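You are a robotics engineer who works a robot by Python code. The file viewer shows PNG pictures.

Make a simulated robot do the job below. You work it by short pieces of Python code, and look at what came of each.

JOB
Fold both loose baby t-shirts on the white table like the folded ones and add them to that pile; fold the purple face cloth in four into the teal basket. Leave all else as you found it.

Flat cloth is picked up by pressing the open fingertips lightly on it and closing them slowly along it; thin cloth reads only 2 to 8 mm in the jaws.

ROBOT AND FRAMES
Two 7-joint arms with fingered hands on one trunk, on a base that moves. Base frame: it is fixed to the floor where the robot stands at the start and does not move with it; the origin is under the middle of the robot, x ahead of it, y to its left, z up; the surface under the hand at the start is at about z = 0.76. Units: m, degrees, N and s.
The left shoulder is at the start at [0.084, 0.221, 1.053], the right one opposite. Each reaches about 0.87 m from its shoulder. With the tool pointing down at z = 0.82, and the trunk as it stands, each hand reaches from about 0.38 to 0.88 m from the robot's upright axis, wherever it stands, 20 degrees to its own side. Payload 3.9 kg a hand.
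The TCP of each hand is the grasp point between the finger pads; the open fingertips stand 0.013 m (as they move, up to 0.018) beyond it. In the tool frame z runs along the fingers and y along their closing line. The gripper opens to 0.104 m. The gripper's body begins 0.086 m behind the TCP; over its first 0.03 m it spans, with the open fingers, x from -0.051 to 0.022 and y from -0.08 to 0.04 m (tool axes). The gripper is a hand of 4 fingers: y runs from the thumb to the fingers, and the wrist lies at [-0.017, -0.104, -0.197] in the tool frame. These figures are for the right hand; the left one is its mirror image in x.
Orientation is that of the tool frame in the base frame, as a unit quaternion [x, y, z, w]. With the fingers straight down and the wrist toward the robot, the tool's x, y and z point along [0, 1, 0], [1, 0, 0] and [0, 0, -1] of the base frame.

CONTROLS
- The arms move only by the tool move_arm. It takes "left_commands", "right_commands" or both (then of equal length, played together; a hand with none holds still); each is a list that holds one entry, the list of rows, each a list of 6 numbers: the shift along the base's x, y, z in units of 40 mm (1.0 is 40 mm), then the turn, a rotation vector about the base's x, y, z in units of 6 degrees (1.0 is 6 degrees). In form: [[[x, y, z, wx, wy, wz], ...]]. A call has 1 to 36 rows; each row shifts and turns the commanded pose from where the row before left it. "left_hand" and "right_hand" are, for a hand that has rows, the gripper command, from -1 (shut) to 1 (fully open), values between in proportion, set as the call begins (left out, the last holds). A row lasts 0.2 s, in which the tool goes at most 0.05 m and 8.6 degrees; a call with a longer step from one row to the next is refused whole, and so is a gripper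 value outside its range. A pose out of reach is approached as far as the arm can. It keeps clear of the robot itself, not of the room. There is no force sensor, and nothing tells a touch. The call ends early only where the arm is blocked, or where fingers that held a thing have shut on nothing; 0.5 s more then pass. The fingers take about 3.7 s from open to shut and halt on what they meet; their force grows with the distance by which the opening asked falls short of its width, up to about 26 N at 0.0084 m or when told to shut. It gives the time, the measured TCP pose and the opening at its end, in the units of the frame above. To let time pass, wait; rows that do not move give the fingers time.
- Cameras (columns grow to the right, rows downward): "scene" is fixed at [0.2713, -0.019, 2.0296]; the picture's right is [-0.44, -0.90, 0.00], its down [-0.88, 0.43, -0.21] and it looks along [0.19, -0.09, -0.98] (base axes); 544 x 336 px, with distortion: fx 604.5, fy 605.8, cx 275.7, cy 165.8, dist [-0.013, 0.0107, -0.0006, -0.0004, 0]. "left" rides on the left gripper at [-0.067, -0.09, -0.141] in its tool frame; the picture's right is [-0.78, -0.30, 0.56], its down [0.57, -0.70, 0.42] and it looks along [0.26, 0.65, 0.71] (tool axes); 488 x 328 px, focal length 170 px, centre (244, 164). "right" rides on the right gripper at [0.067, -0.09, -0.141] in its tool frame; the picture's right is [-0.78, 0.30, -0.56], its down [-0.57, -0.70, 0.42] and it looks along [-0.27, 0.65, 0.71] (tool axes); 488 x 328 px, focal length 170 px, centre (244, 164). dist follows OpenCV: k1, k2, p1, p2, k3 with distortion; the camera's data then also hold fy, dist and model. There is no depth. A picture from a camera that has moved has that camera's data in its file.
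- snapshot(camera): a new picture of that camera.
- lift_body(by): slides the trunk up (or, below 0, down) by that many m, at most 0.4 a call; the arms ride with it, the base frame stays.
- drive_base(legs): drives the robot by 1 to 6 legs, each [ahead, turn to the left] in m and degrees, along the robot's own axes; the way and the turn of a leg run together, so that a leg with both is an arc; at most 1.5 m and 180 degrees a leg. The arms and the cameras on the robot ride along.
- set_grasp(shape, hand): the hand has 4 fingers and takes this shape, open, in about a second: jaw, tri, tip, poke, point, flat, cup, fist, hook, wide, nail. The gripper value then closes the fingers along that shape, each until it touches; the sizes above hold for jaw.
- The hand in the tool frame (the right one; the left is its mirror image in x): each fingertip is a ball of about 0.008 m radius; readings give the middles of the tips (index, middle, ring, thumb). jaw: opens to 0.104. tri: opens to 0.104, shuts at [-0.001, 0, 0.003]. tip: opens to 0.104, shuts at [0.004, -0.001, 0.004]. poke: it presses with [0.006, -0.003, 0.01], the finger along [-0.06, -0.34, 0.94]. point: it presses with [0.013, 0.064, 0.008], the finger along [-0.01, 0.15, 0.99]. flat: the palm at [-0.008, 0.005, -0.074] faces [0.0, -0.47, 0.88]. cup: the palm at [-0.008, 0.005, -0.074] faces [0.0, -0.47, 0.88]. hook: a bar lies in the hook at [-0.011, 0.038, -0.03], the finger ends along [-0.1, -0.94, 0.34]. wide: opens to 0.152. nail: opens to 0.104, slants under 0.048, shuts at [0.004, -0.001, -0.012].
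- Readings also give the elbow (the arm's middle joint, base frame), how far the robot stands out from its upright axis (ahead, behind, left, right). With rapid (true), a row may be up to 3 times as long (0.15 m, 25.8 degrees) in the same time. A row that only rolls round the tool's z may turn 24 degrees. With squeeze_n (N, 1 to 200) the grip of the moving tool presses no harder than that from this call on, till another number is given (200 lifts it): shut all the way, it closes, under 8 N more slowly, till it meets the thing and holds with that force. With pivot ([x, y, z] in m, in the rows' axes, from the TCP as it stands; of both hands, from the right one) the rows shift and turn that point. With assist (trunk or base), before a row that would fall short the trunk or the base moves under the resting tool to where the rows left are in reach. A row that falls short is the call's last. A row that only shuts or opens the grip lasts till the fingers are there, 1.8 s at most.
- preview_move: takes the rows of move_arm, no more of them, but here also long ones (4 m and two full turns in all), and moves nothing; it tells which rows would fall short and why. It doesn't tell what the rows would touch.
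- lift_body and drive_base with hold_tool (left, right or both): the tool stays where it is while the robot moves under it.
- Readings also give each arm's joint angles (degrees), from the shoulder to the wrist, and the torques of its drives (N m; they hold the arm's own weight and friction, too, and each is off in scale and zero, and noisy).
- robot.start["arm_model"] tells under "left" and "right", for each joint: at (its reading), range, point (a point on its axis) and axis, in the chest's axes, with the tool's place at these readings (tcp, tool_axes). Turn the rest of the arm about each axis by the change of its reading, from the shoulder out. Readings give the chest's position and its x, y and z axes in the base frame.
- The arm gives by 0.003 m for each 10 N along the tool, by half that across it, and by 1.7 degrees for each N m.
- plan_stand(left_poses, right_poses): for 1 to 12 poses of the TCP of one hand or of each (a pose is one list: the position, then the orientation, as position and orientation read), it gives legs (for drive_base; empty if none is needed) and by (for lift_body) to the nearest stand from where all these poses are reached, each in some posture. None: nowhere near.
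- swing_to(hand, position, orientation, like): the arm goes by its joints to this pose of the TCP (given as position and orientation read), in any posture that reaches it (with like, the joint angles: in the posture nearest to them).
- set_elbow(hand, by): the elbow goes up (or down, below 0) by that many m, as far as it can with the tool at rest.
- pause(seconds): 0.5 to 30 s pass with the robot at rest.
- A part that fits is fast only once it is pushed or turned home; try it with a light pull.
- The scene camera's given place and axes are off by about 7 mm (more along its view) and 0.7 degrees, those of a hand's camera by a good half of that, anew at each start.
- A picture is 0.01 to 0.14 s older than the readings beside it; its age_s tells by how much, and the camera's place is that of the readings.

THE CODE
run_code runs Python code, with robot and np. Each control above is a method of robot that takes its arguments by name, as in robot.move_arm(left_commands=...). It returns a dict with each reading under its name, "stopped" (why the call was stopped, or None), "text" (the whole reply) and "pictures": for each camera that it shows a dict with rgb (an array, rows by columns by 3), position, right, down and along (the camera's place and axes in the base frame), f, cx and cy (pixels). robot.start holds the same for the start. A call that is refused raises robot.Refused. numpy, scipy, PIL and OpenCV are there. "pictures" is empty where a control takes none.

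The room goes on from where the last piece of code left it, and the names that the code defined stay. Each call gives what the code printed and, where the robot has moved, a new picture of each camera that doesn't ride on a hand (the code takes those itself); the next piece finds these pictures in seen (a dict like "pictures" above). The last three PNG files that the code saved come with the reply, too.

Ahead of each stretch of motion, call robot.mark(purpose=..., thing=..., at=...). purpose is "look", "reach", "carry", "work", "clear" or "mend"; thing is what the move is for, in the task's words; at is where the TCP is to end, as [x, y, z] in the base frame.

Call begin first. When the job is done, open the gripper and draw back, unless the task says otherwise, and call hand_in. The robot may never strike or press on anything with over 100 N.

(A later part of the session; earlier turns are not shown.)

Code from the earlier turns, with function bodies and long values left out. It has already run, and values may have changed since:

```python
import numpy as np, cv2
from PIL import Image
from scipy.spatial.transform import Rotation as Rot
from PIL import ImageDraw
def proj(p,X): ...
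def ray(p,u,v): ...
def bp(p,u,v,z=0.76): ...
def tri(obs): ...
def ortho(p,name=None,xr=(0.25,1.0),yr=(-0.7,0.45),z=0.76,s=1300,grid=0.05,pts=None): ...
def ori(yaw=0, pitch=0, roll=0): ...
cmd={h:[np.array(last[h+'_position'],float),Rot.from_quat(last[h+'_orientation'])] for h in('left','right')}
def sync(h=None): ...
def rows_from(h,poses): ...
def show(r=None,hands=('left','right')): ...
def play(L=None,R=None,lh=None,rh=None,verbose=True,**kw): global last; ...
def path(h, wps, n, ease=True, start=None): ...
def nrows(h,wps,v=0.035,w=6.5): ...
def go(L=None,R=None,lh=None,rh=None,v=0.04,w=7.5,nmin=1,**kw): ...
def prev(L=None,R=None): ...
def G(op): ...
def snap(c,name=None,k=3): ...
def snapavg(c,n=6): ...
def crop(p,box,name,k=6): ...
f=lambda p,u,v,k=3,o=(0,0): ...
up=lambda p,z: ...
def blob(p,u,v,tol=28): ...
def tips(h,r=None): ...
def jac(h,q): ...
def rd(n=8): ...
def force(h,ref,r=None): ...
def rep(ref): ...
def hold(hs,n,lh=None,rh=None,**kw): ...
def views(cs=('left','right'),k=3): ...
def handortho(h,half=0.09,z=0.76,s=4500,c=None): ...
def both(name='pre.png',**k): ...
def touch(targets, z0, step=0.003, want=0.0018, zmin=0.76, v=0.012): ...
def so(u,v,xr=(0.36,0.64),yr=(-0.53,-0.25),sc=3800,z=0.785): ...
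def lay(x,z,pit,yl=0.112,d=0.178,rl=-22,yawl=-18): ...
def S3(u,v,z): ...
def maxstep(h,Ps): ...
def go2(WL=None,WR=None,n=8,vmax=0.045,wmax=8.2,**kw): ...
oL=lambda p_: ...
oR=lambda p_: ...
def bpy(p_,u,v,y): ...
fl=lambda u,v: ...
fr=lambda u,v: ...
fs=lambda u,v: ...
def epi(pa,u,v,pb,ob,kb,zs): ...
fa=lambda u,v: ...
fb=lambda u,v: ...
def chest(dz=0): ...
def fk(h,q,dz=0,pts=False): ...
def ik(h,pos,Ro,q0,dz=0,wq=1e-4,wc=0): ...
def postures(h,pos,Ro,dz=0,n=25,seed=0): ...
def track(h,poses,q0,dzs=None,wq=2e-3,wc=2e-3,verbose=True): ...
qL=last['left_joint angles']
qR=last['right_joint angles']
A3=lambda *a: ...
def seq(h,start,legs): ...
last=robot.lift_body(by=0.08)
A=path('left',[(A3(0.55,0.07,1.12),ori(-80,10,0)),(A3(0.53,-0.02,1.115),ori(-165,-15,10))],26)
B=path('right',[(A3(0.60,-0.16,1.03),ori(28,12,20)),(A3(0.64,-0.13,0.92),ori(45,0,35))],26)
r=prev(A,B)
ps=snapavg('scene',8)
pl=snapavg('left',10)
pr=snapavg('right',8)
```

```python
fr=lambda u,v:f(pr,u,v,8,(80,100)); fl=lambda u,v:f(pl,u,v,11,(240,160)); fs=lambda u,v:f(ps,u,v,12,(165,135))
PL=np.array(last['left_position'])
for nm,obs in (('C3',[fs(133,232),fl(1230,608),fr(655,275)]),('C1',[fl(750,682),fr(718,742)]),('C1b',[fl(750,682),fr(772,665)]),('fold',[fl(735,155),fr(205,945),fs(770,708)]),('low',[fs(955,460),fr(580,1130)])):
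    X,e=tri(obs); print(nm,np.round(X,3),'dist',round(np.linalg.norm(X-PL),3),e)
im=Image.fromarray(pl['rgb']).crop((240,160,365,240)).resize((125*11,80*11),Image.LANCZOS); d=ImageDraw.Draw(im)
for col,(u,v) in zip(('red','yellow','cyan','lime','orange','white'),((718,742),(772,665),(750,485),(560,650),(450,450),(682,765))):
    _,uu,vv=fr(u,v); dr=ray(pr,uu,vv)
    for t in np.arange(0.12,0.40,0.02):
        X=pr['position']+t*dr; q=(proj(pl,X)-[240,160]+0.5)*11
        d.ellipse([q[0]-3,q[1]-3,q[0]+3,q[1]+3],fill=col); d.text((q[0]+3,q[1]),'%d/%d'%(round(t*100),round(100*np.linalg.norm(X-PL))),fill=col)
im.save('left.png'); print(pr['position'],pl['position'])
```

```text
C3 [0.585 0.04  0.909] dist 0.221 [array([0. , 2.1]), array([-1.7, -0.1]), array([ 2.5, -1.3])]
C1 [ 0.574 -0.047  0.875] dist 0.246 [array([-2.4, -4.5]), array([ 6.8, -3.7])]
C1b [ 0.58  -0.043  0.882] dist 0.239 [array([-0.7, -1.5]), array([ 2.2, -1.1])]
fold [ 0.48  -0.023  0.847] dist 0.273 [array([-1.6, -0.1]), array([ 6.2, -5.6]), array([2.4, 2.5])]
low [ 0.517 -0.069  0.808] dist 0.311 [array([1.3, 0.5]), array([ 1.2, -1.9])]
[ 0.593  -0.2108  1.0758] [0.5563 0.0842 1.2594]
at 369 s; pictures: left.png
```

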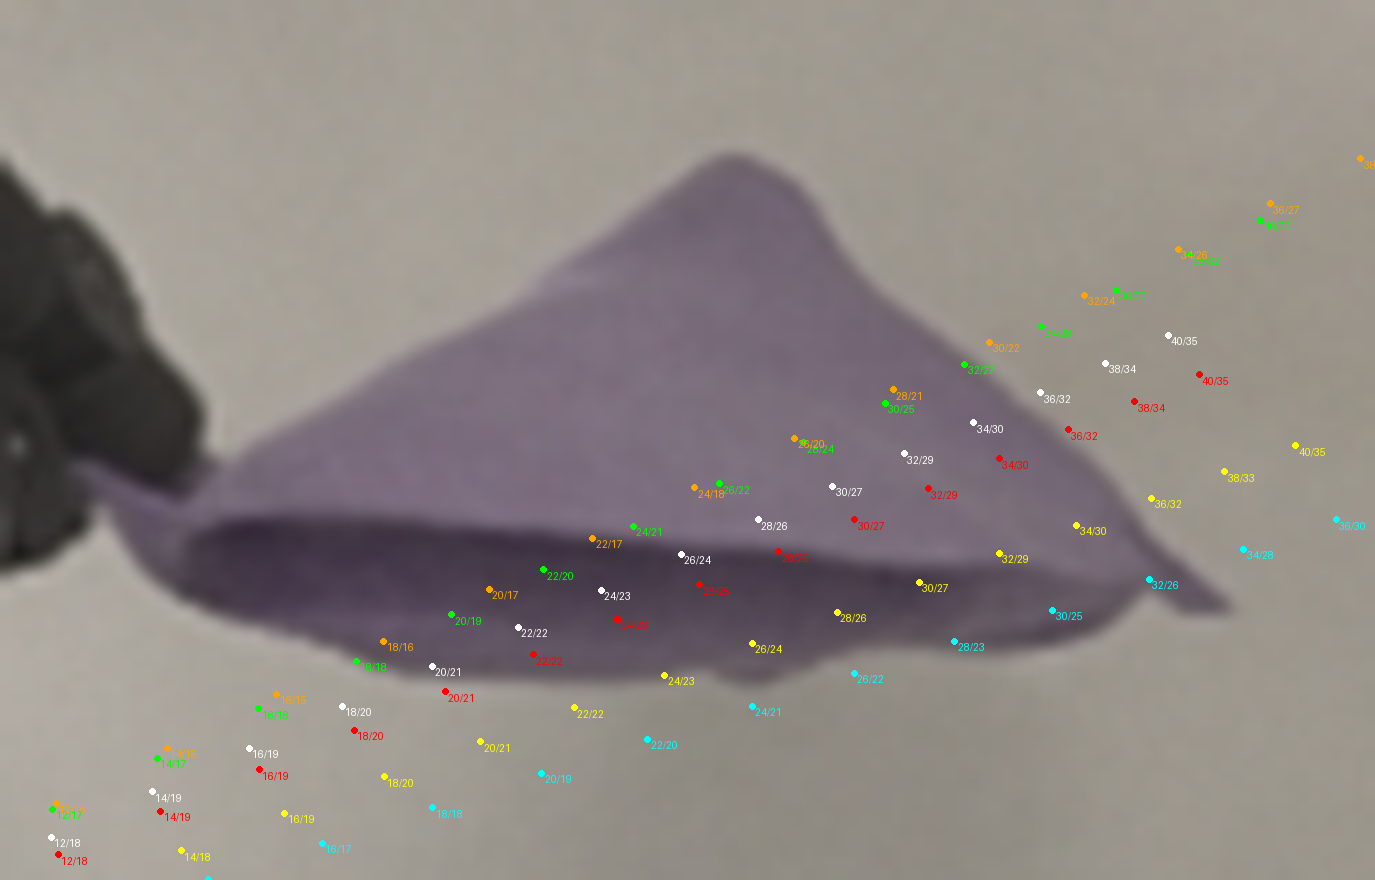

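```python
T=tips('right'); print(np.round(T,4))
im=Image.fromarray(pl['rgb']).crop((230,230,320,320)).resize((900,900),Image.LANCZOS); d=ImageDraw.Draw(im)
for X in T:
    q=(proj(pl,X)-[230,230]+0.5)*10; d.ellipse([q[0]-4,q[1]-4,q[0]+4,q[1]+4],fill='red'); print(q)
im.save('left.png')
im=Image.fromarray(pr['rgb']).crop((210,140,300,250)).resize((900,1100),Image.LANCZOS); d=ImageDraw.Draw(im)
for X in T:
    q=(proj(pr,X)-[210,140]+0.5)*10; d.ellipse([q[0]-4,q[1]-4,q[0]+4,q[1]+4],fill='red')
im.save('right.png')
for nm,(u,v),ts in (('red',(718,742),(0.23,0.24,0.25)),('yellow',(772,665),(0.245,0.255)),('cyan',(750,485),(0.27,0.29)),('green',(560,650),(0.2,0.22,0.24)),('orange',(450,450),(0.18,0.2,0.22))):
    _,uu,vv=fr(u,v); dr=ray(pr,uu,vv)
    for t in ts: X=pr['position']+t*dr; print(nm,t,np.round(X,3),round(np.linalg.norm(X-PL),3))
```

```text
[[ 0.6521 -0.104   0.9232]
 [ 0.6631 -0.115   0.9104]
 [ 0.6777 -0.1296  0.9028]
 [ 0.6167 -0.1499  0.9192]]
[547.72627615 373.15909449]
[542.25620351 414.98912886]
[517.13881567 483.69481333]
[317.34086096 201.77533482]
red 0.23 [ 0.568 -0.068  0.898] 0.226
red 0.24 [ 0.567 -0.061  0.89 ] 0.232
red 0.25 [ 0.566 -0.055  0.882] 0.239
yellow 0.245 [ 0.578 -0.051  0.891] 0.232
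yellow 0.255 [ 0.577 -0.044  0.883] 0.238
cyan 0.27 [ 0.584 -0.011  0.894] 0.228
cyan 0.29 [0.583 0.004 0.881] 0.242
green 0.2 [ 0.558 -0.074  0.934] 0.191
green 0.22 [ 0.555 -0.06   0.92 ] 0.201
green 0.24 [ 0.551 -0.046  0.906] 0.212
orange 0.18 [ 0.559 -0.071  0.967] 0.159
orange 0.2 [ 0.556 -0.056  0.955] 0.166
orange 0.22 [ 0.552 -0.04   0.943] 0.174
at 369 s; pictures: left.png, right.png
```

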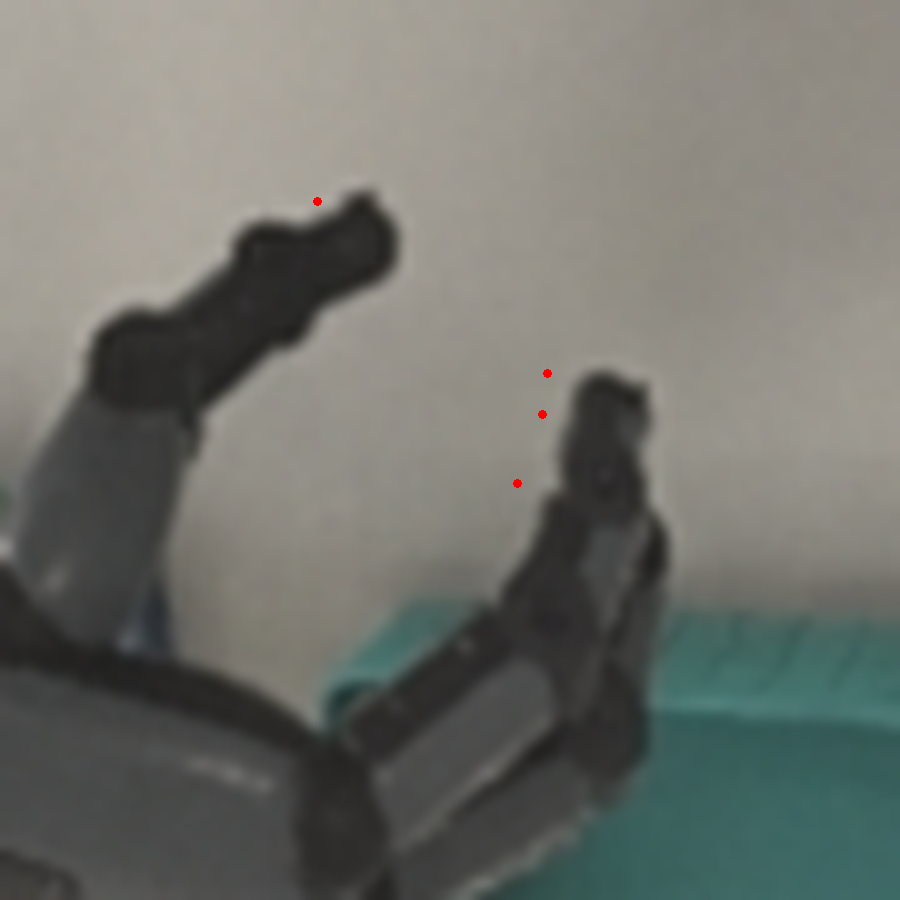

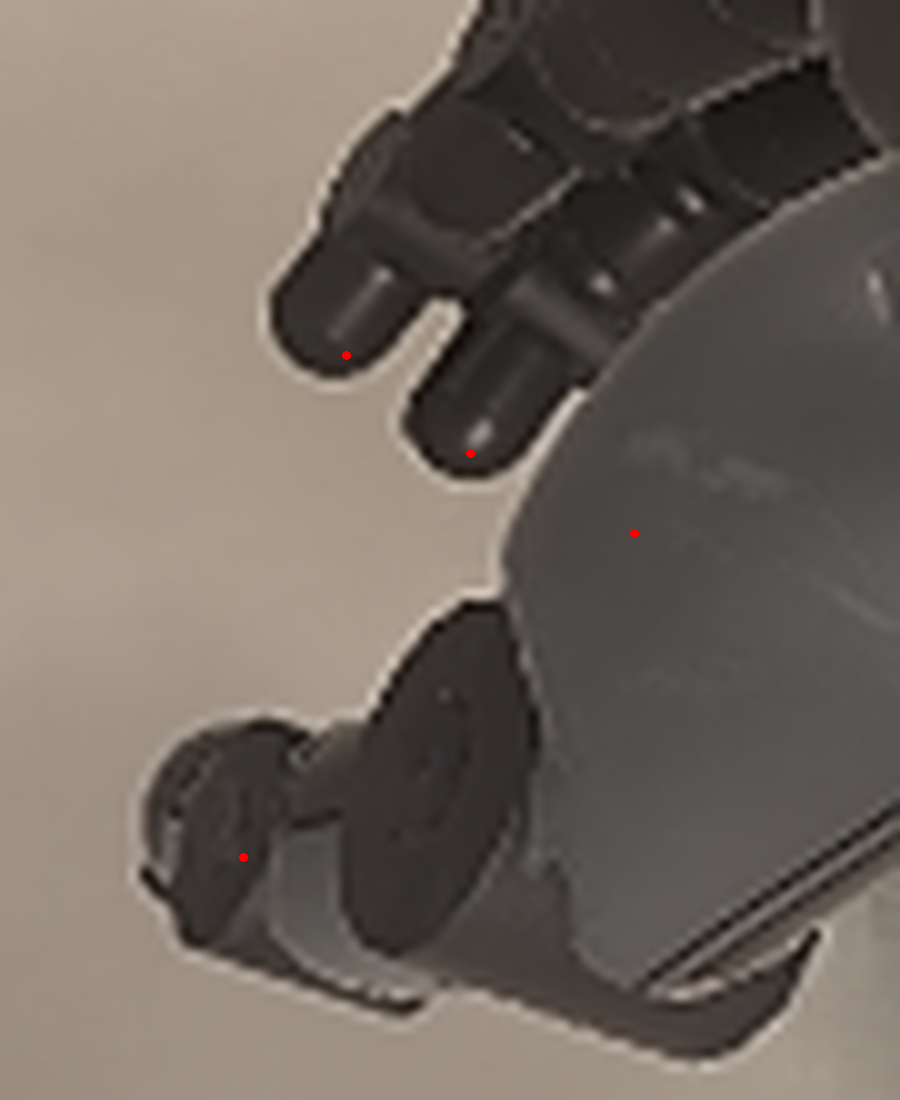

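```python
def flc(u,v):
    p_,a,b=fl(u,v); return (p_,a-5.2,b-3.3)
def frc(u,v):
    p_,a,b=fr(u,v); return (p_,a+0.8,b+2.8)
for nm,obs in (('C3',[flc(1230,608),frc(655,275)]),('C1',[flc(750,682),frc(718,742)]),('C1b',[flc(750,682),frc(772,665)]),('cyan',[flc(1020,650),frc(750,485)])):
    X,e=tri(obs); print(nm,np.round(X,3),'dist',round(np.linalg.norm(X-PL),3),e)
im=Image.fromarray(pl['rgb']).crop((240,160,365,240)).resize((125*11,80*11),Image.LANCZOS); d=ImageDraw.Draw(im)
for col,(u,v) in zip(('red','yellow','cyan','lime','orange','white'),((718,742),(772,665),(750,485),(560,650),(450,450),(45,5))):
    _,uu,vv=frc(u,v); dr=ray(pr,uu,vv)
    for t in np.arange(0.16,0.32,0.01):
        X=pr['position']+t*dr; q=(proj(pl,X)+[5.2,3.3]-[240,160]+0.5)*11
        d.ellipse([q[0]-3,q[1]-3,q[0]+3,q[1]+3],fill=col); d.text((q[0]+3,q[1]),'%d'%(round(t*100)),fill=col)
im.save('left.png')
for nm,(u,v),ts in (('red',(718,742),(0.22,0.23,0.24,0.25)),('yellow',(772,665),(0.24,0.25)),('cyan',(750,485),(0.27,0.29)),('green',(560,650),(0.18,0.2,0.22)),('orange',(450,450),(0.18,0.2))):
    _,uu,vv=frc(u,v); dr=ray(pr,uu,vv)
    for t in ts: X=pr['position']+t*dr; print(nm,t,np.round(X,3),round(np.linalg.norm(X-PL),3))
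```

```text
C3 [0.58  0.036 0.905] dist 0.223 [array([0.2, 0.3]), array([-0.4,  0.1])]
C1 [ 0.57  -0.055  0.876] dist 0.245 [array([-1.2, -2.4]), array([ 3.8, -2. ])]
C1b [ 0.576 -0.051  0.884] dist 0.238 [array([0.3, 0.5]), array([-0.9,  0.4])]
cyan [ 0.582 -0.002  0.88 ] dist 0.242 [array([0.4, 0.7]), array([-1. ,  0.4])]
red 0.22 [ 0.569 -0.077  0.903] 0.223
red 0.23 [ 0.568 -0.07   0.895] 0.229
red 0.24 [ 0.566 -0.064  0.888] 0.235
red 0.25 [ 0.565 -0.058  0.88 ] 0.241
yellow 0.24 [ 0.578 -0.057  0.892] 0.231
yellow 0.25 [ 0.577 -0.051  0.884] 0.238
cyan 0.27 [ 0.584 -0.014  0.891] 0.231
cyan 0.29 [0.583 0.    0.877] 0.245
green 0.18 [ 0.561 -0.089  0.947] 0.185
green 0.2 [ 0.558 -0.076  0.932] 0.193
green 0.22 [ 0.554 -0.062  0.918] 0.203
orange 0.18 [ 0.559 -0.073  0.966] 0.161
orange 0.2 [ 0.555 -0.057  0.953] 0.168
at 369 s; pictures: left.png
```

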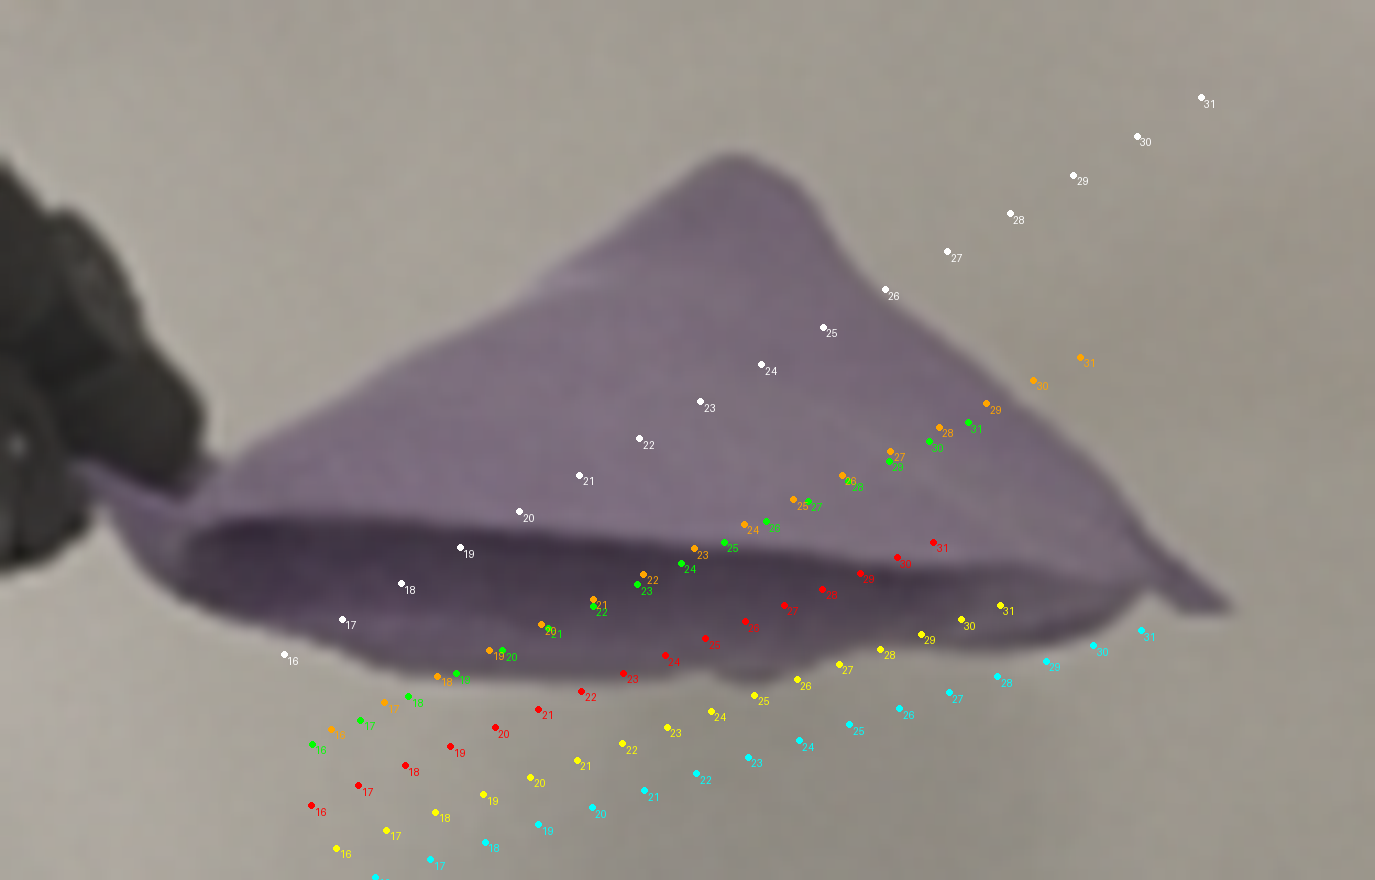

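```python
robot.mark(purpose="mend",thing="purple face cloth",at=[0.567,-0.047,0.905])
B=path('right',[(A3(0.585,-0.118,0.922),ori(12,0,46)),(A3(0.567,-0.092,0.917),ori(2,0,50))],9)
Bf=path('right',[(A3(0.567,-0.047,0.905),ori(2,0,50))],3,start=B[-1])
print(maxstep('right',B))
r=prev(None,B+Bf)
if 'every row is in reach' in r['text']:
    pr0=pr; pl0=pl
    play(None,B)
    pr=snapavg('right',6); pl=snapavg('left',6)
    crop(pr,(0,0,488,328),'right.png',3); crop(pl,(240,160,365,280),'left.png',9)
```

```text
(np.float64(0.014543362963487095), np.float64(6.293494836342183))
every row is in reach
right fingertips at the last pose, as now bent (base frame): [[0.594, -0.037, 0.911], [0.595, -0.05, 0.895], [0.595, -0.067, 0.882], [0.537, -0.046, 0.905]]
t 371.2 stopped None
  right [ 0.5664 -0.0924  0.918 ] err mm [-0.6 -0.4  1. ] deg [-0.2  0.4 -0. ] open 0.0398 q [41.7, 67.0, -75.0, 114.8, 19.0, -10.9, 109.5] tq [13.08, 5.5, 12.87, 3.93, -1.15, 1.04, -0.01] elb [0.229, -0.4849, 1.144]
at 371 s; pictures: scene, right.png, left.png
```

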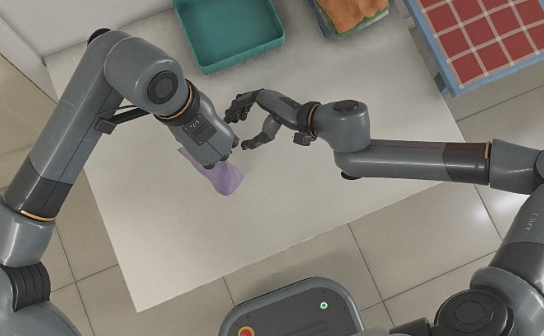

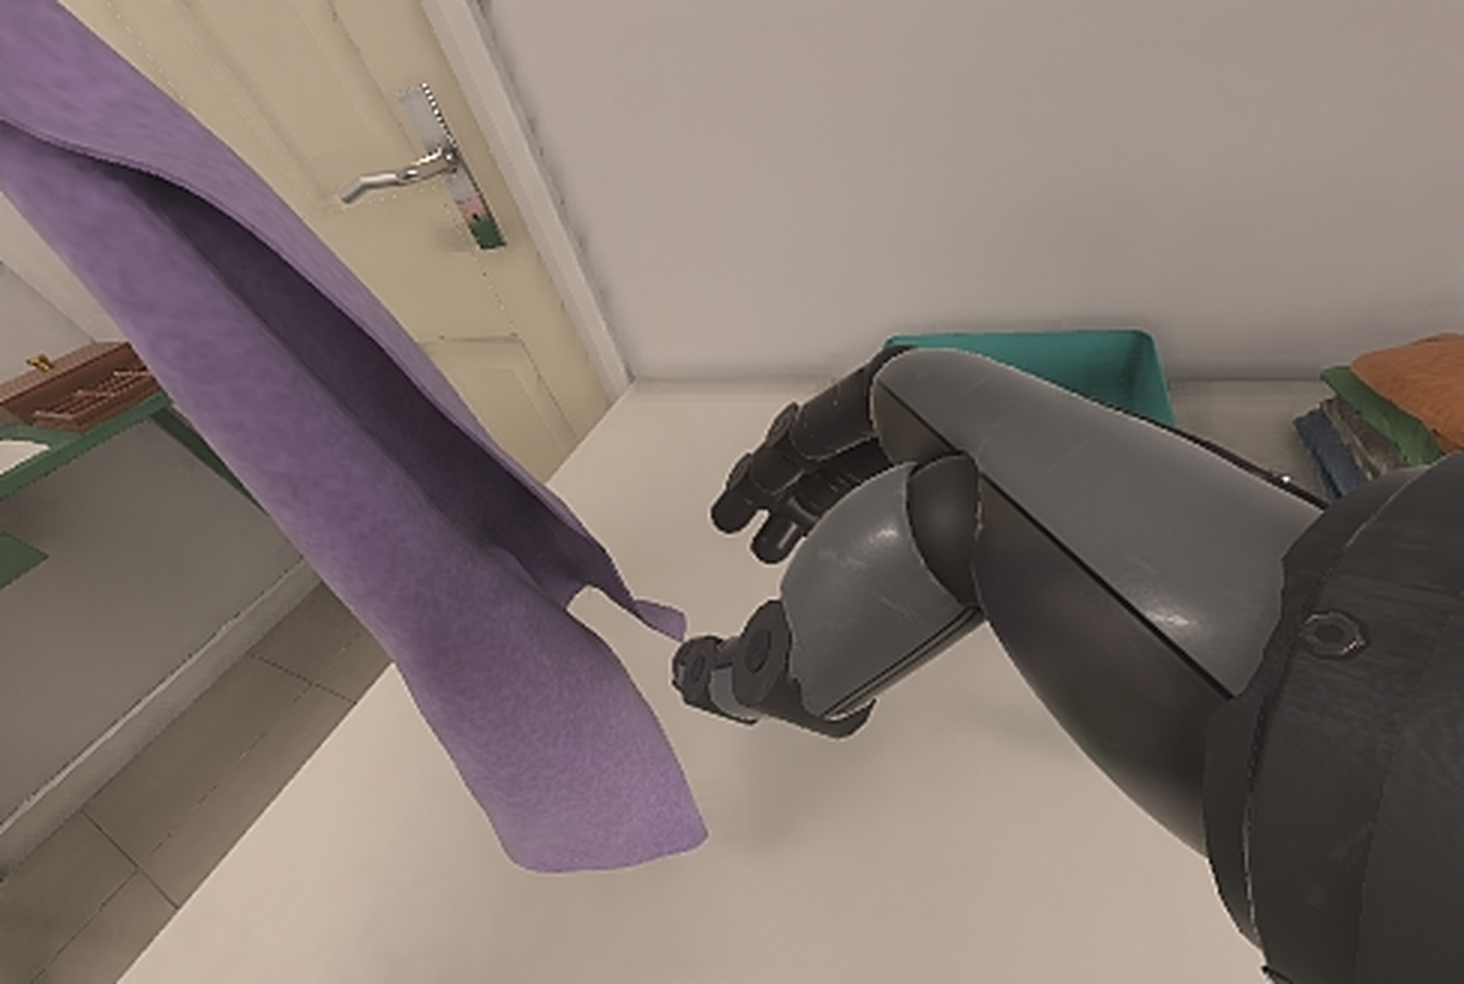

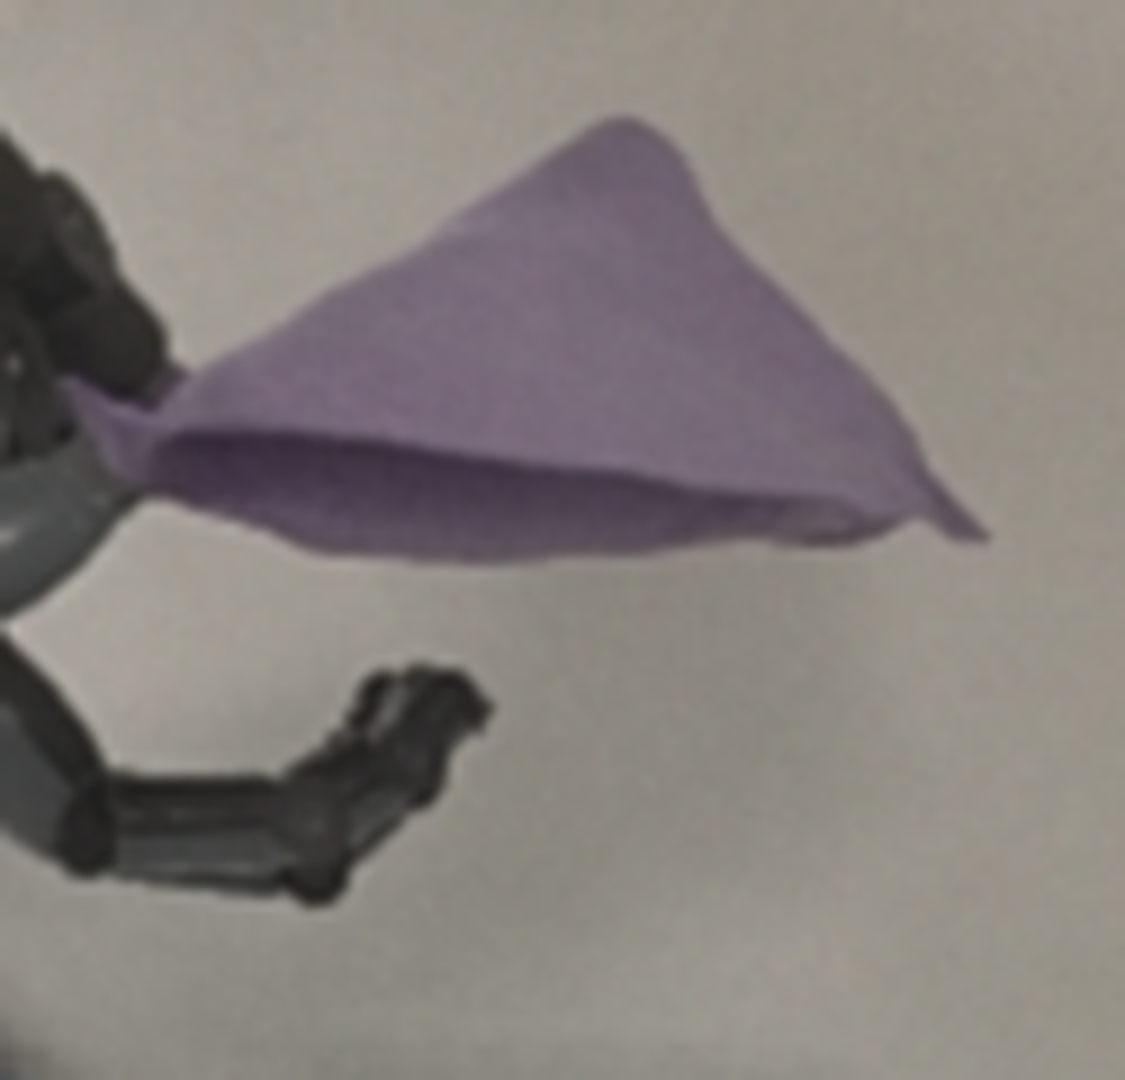

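```python
crop(pr,(160,150,270,250),'right.png',10)
def c0(u,v):
    p_,a,b=f(pr0,u,v,8,(80,100)); return (p_,a+0.8,b+2.8)
def c1(u,v):
    p_,a,b=f(pr,u,v,3); return (p_,a+0.8,b+2.8)
for nm,obs in (('C1',[c0(718,742),c1(684,641)]),('yellow',[c0(772,665),c1(683,612)]),('green',[c0(560,650),c1(633,598)]),('cyan',[c0(750,485),c1(590,586)])):
    X,e=tri(obs); print(nm,np.round(X,3),'dist',round(np.linalg.norm(X-PL),3),e)
for nm,(u,v) in (('C1',(684,641)),('bend',(636,605)),('edge',(600,548)),('edge2',(520,470)),('body',(565,608))):
    _,a,b=c1(u,v); dr=ray(pr,a,b)
    print(nm,[ (np.round(pr['position']+t*dr,3).tolist(),round(np.linalg.norm(pr['position']+t*dr-PL),3)) for t in (0.15,0.17,0.19,0.21)])
```

```text
C1 [ 0.564 -0.057  0.874] dist 0.246 [array([0., 2.]), array([-1.5, -1.5])]
yellow [ 0.576 -0.052  0.879] dist 0.242 [array([-0. ,  3.3]), array([-2.4, -2.5])]
green [ 0.554 -0.059  0.917] dist 0.204 [array([-0.2, -1.7]), array([1.3, 1.2])]
cyan [0.582 0.005 0.871] dist 0.251 [array([0.1, 1. ]), array([-0.8, -0.8])]
C1 [([0.534, -0.094, 0.938], np.float64(0.192)), ([0.541, -0.085, 0.921], np.float64(0.205)), ([0.549, -0.077, 0.905], np.float64(0.219)), ([0.556, -0.068, 0.889], np.float64(0.233))]
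bend [([0.537, -0.08, 0.948], np.float64(0.178)), ([0.545, -0.07, 0.932], np.float64(0.19)), ([0.552, -0.059, 0.917], np.float64(0.203)), ([0.56, -0.049, 0.902], np.float64(0.217))]
edge [([0.545, -0.07, 0.961], np.float64(0.163)), ([0.554, -0.058, 0.947], np.float64(0.174)), ([0.563, -0.046, 0.934], np.float64(0.186)), ([0.572, -0.034, 0.921], np.float64(0.199))]
edge2 [([0.55, -0.052, 0.985], np.float64(0.136)), ([0.56, -0.037, 0.975], np.float64(0.145)), ([0.569, -0.023, 0.964], np.float64(0.156)), ([0.579, -0.009, 0.954], np.float64(0.169))]
body [([0.528, -0.065, 0.955], np.float64(0.166)), ([0.535, -0.053, 0.941], np.float64(0.177)), ([0.541, -0.04, 0.927], np.float64(0.19)), ([0.548, -0.028, 0.913], np.float64(0.204))]
at 371 s; pictures: right.png
```

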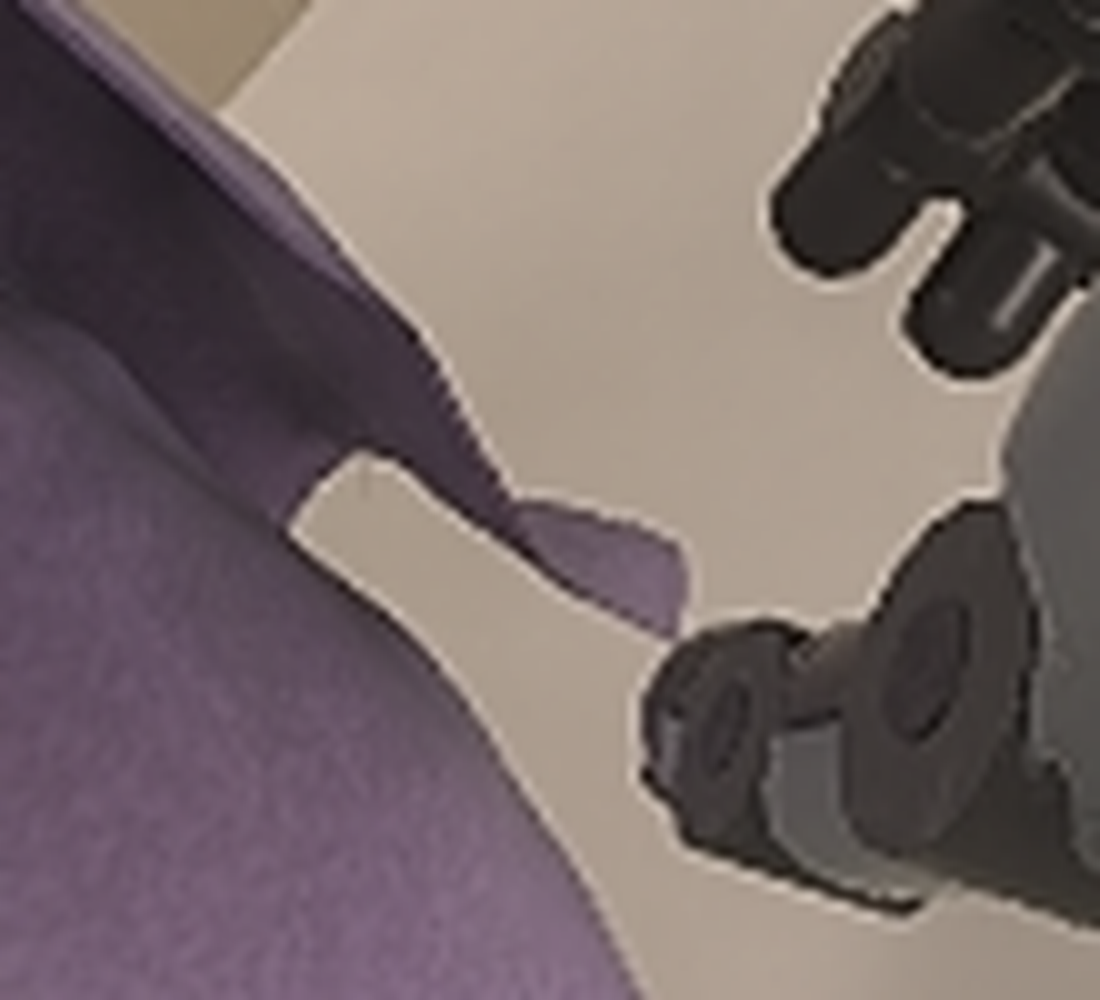

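```python
robot.mark(purpose="mend",thing="purple face cloth",at=[0.560,-0.045,0.900])
B=path('right',[(A3(0.562,-0.075,0.908),ori(2,0,50)),(A3(0.560,-0.045,0.899),ori(2,0,50))],5)
play(None,B,None,G(0.033))
pr=snapavg('right',4); pl=snapavg('left',4); ps=snapavg('scene',4)
crop(pr,(140,120,300,290),'right.png',6); crop(pl,(240,160,365,280),'left.png',8); crop(ps,(165,90,290,205),'scene.png',8)
```

```text
t 372.5 stopped None
  right [ 0.5595 -0.0443  0.9001] err mm [-0.5  0.7  1.1] deg [-0.2  0.3  0.2] open 0.0344 q [37.8, 57.9, -72.5, 113.0, 14.4, -17.2, 109.2] tq [12.76, 4.59, 12.43, 5.11, -1.28, 0.85, 0.0] elb [0.2378, -0.462, 1.102]
at 373 s; pictures: scene, right.png, left.png, scene.png
```

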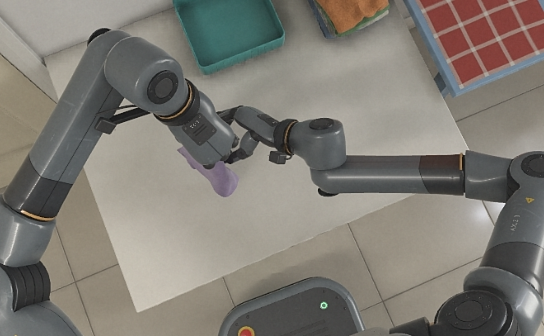

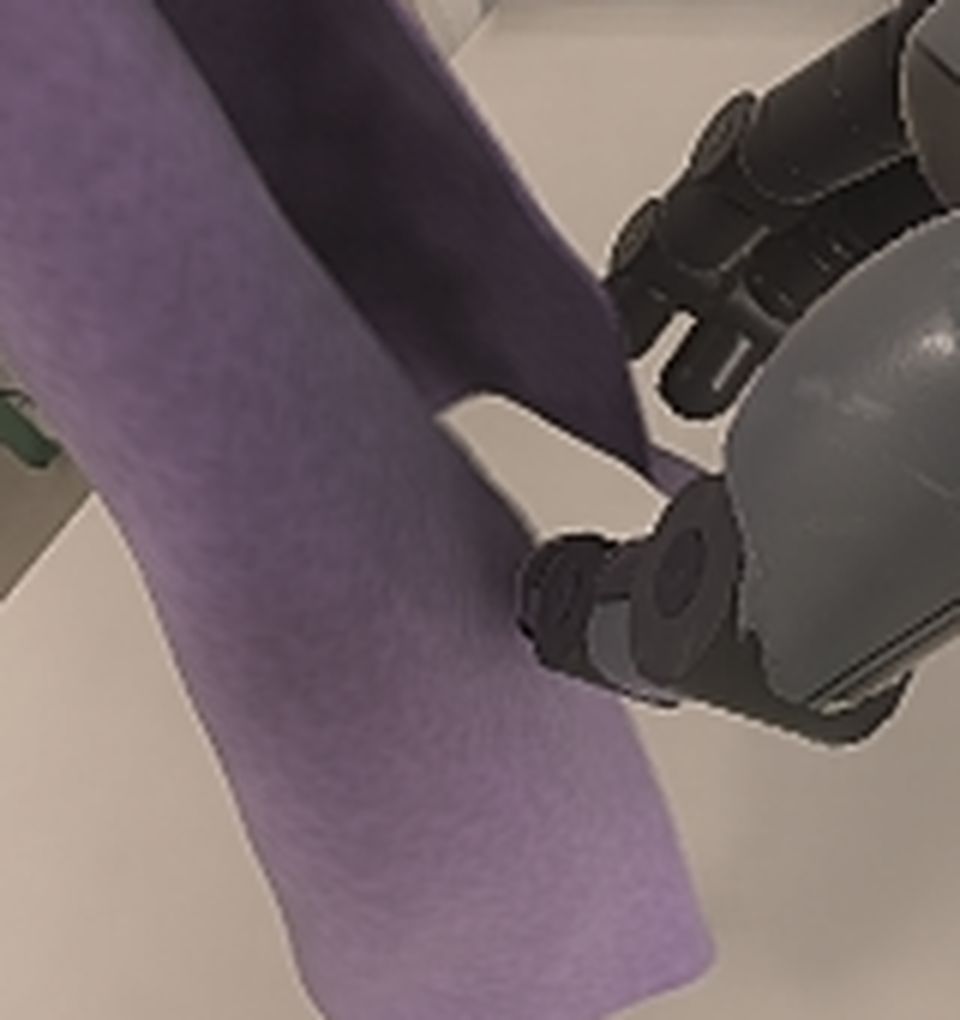

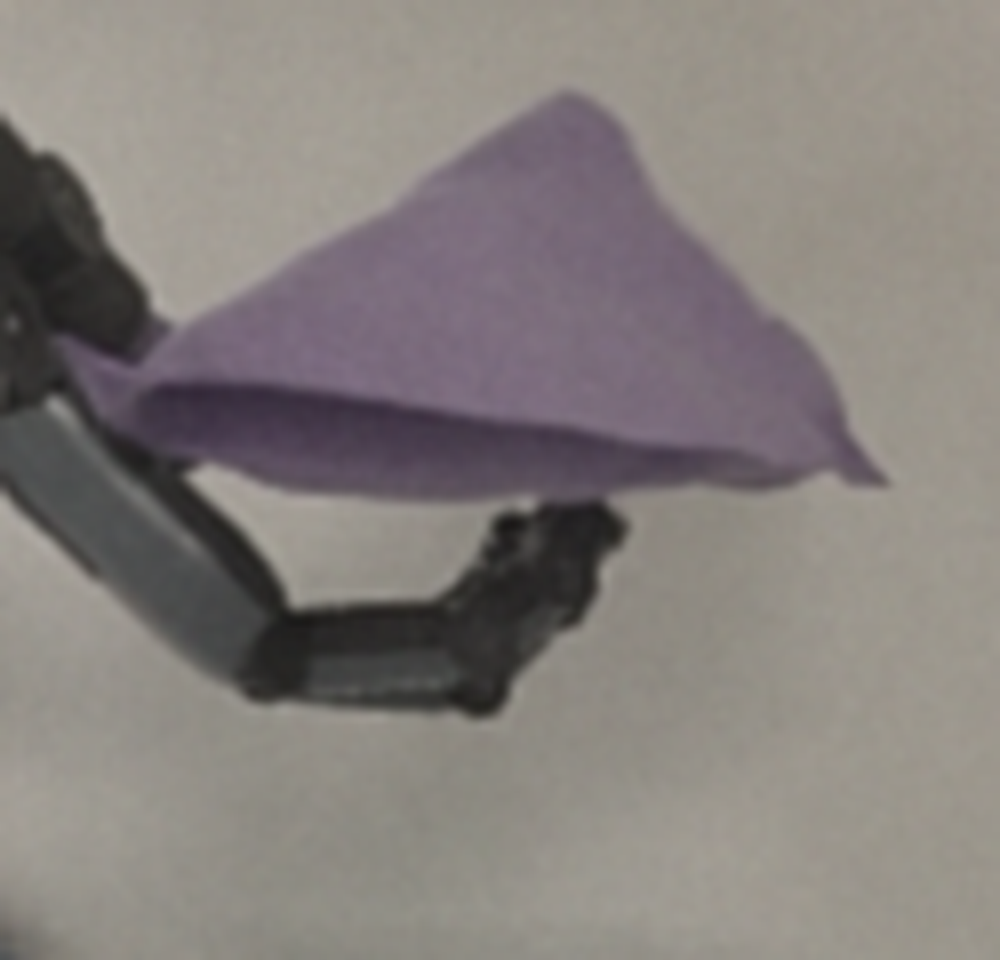

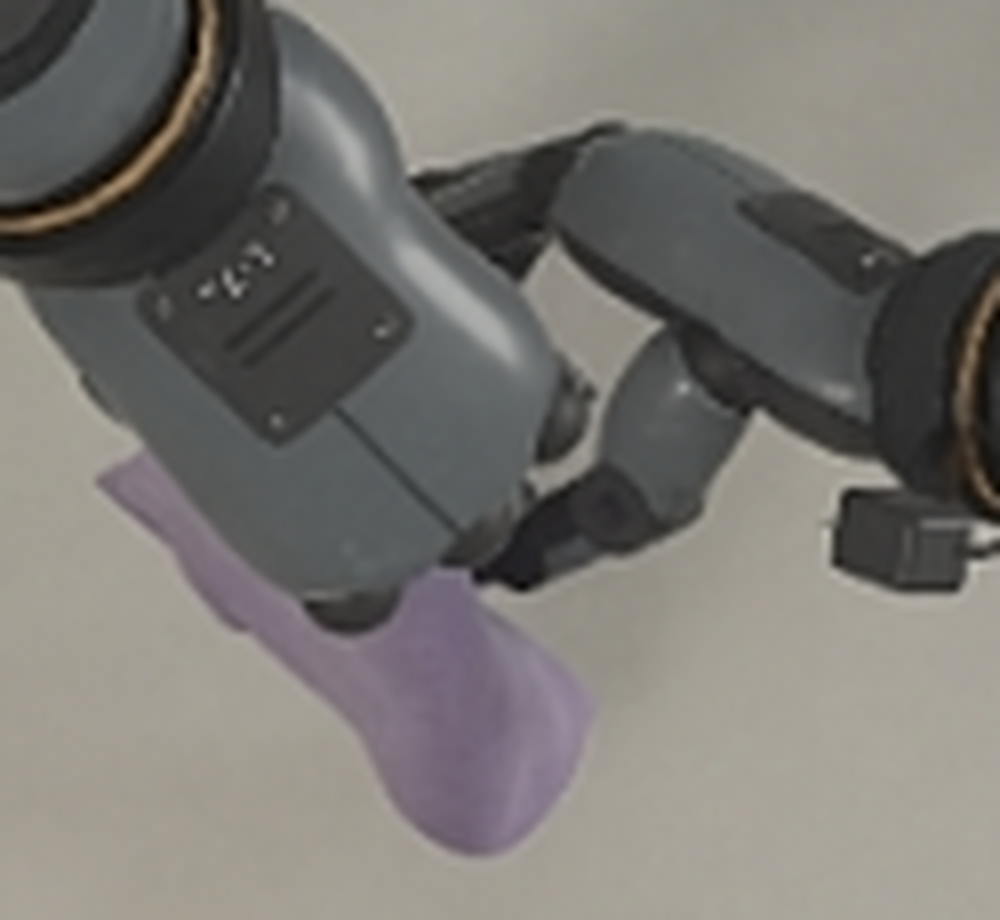

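```python
pr2=snapavg('right',8)
im=Image.fromarray(pr2['rgb']).crop((190,140,290,240)).resize((1000,1000),Image.LANCZOS); d=ImageDraw.Draw(im)
def dot(X,col,t=''):
    q=(proj(pr2,np.array(X))-[0.8,2.8]-[190,140]+0.5)*10; d.ellipse([q[0]-4,q[1]-4,q[0]+4,q[1]+4],fill=col); d.text((q[0]+5,q[1]),t,fill=col)
Rr=Rot.from_quat(last['right_orientation']); Pr=np.array(last['right_position'])
for yy in np.arange(-0.025,0.026,0.005): dot(Pr+Rr.apply([0,yy,0.003]),'red','%.3f'%(Pr+Rr.apply([0,yy,0.003]))[0])
for X,t in (((0.558,-0.066,0.884),'C1'),((0.551,-0.06,0.918),'green'),((0.568,-0.055,0.886),'yellow'),((0.575,-0.005,0.875),'cyan'),((0.554,-0.058,0.947),'edge')): dot(X,'yellow',t)
im.save('right.png')
def c2(u,v):
    p_,a,b=f(pr2,u,v,6,(140,120)); return (p_,a+0.8,b+2.8)
```

```text
at 374 s; pictures: right.png
```

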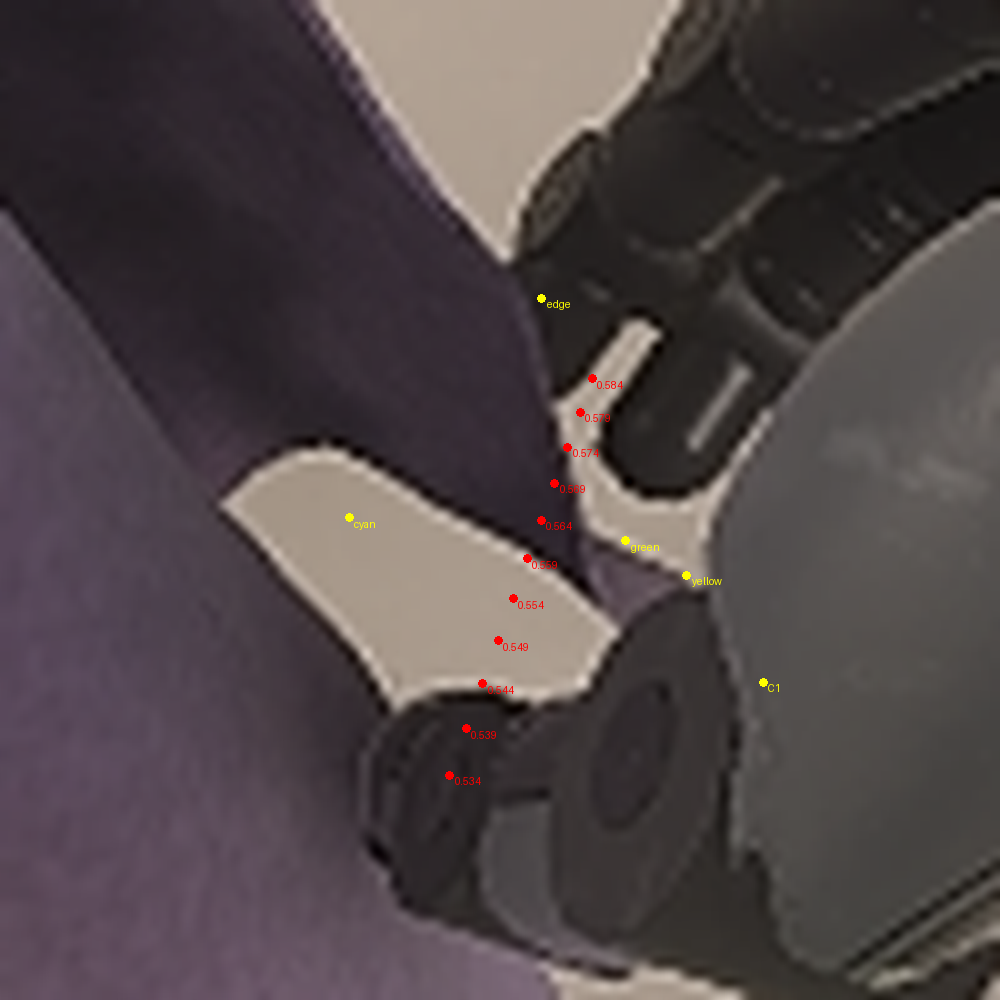

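```python
robot.mark(purpose="mend",thing="purple face cloth",at=[0.561,-0.042,0.903])
w=(A3(0.561,-0.042,0.903),ori(2,0,50))
play(None,[w]*6,None,-1)
pr=snapavg('right',4); pl=snapavg('left',4)
crop(pr,(140,120,300,290),'right.png',6); crop(pl,(240,160,365,280),'left.png',8)
```

```text
t 375.3 stopped None
  right [ 0.5607 -0.0423  0.9039] err mm [-0.3 -0.3  0.9] deg [-0.2  0.3  0.2] open 0.0 q [38.5, 57.9, -72.6, 113.2, 14.9, -17.6, 109.3] tq [13.27, 4.61, 12.03, 4.91, -1.17, 0.92, -0.02] elb [0.2398, -0.4619, 1.1042]
at 376 s; pictures: scene, right.png, left.png
```

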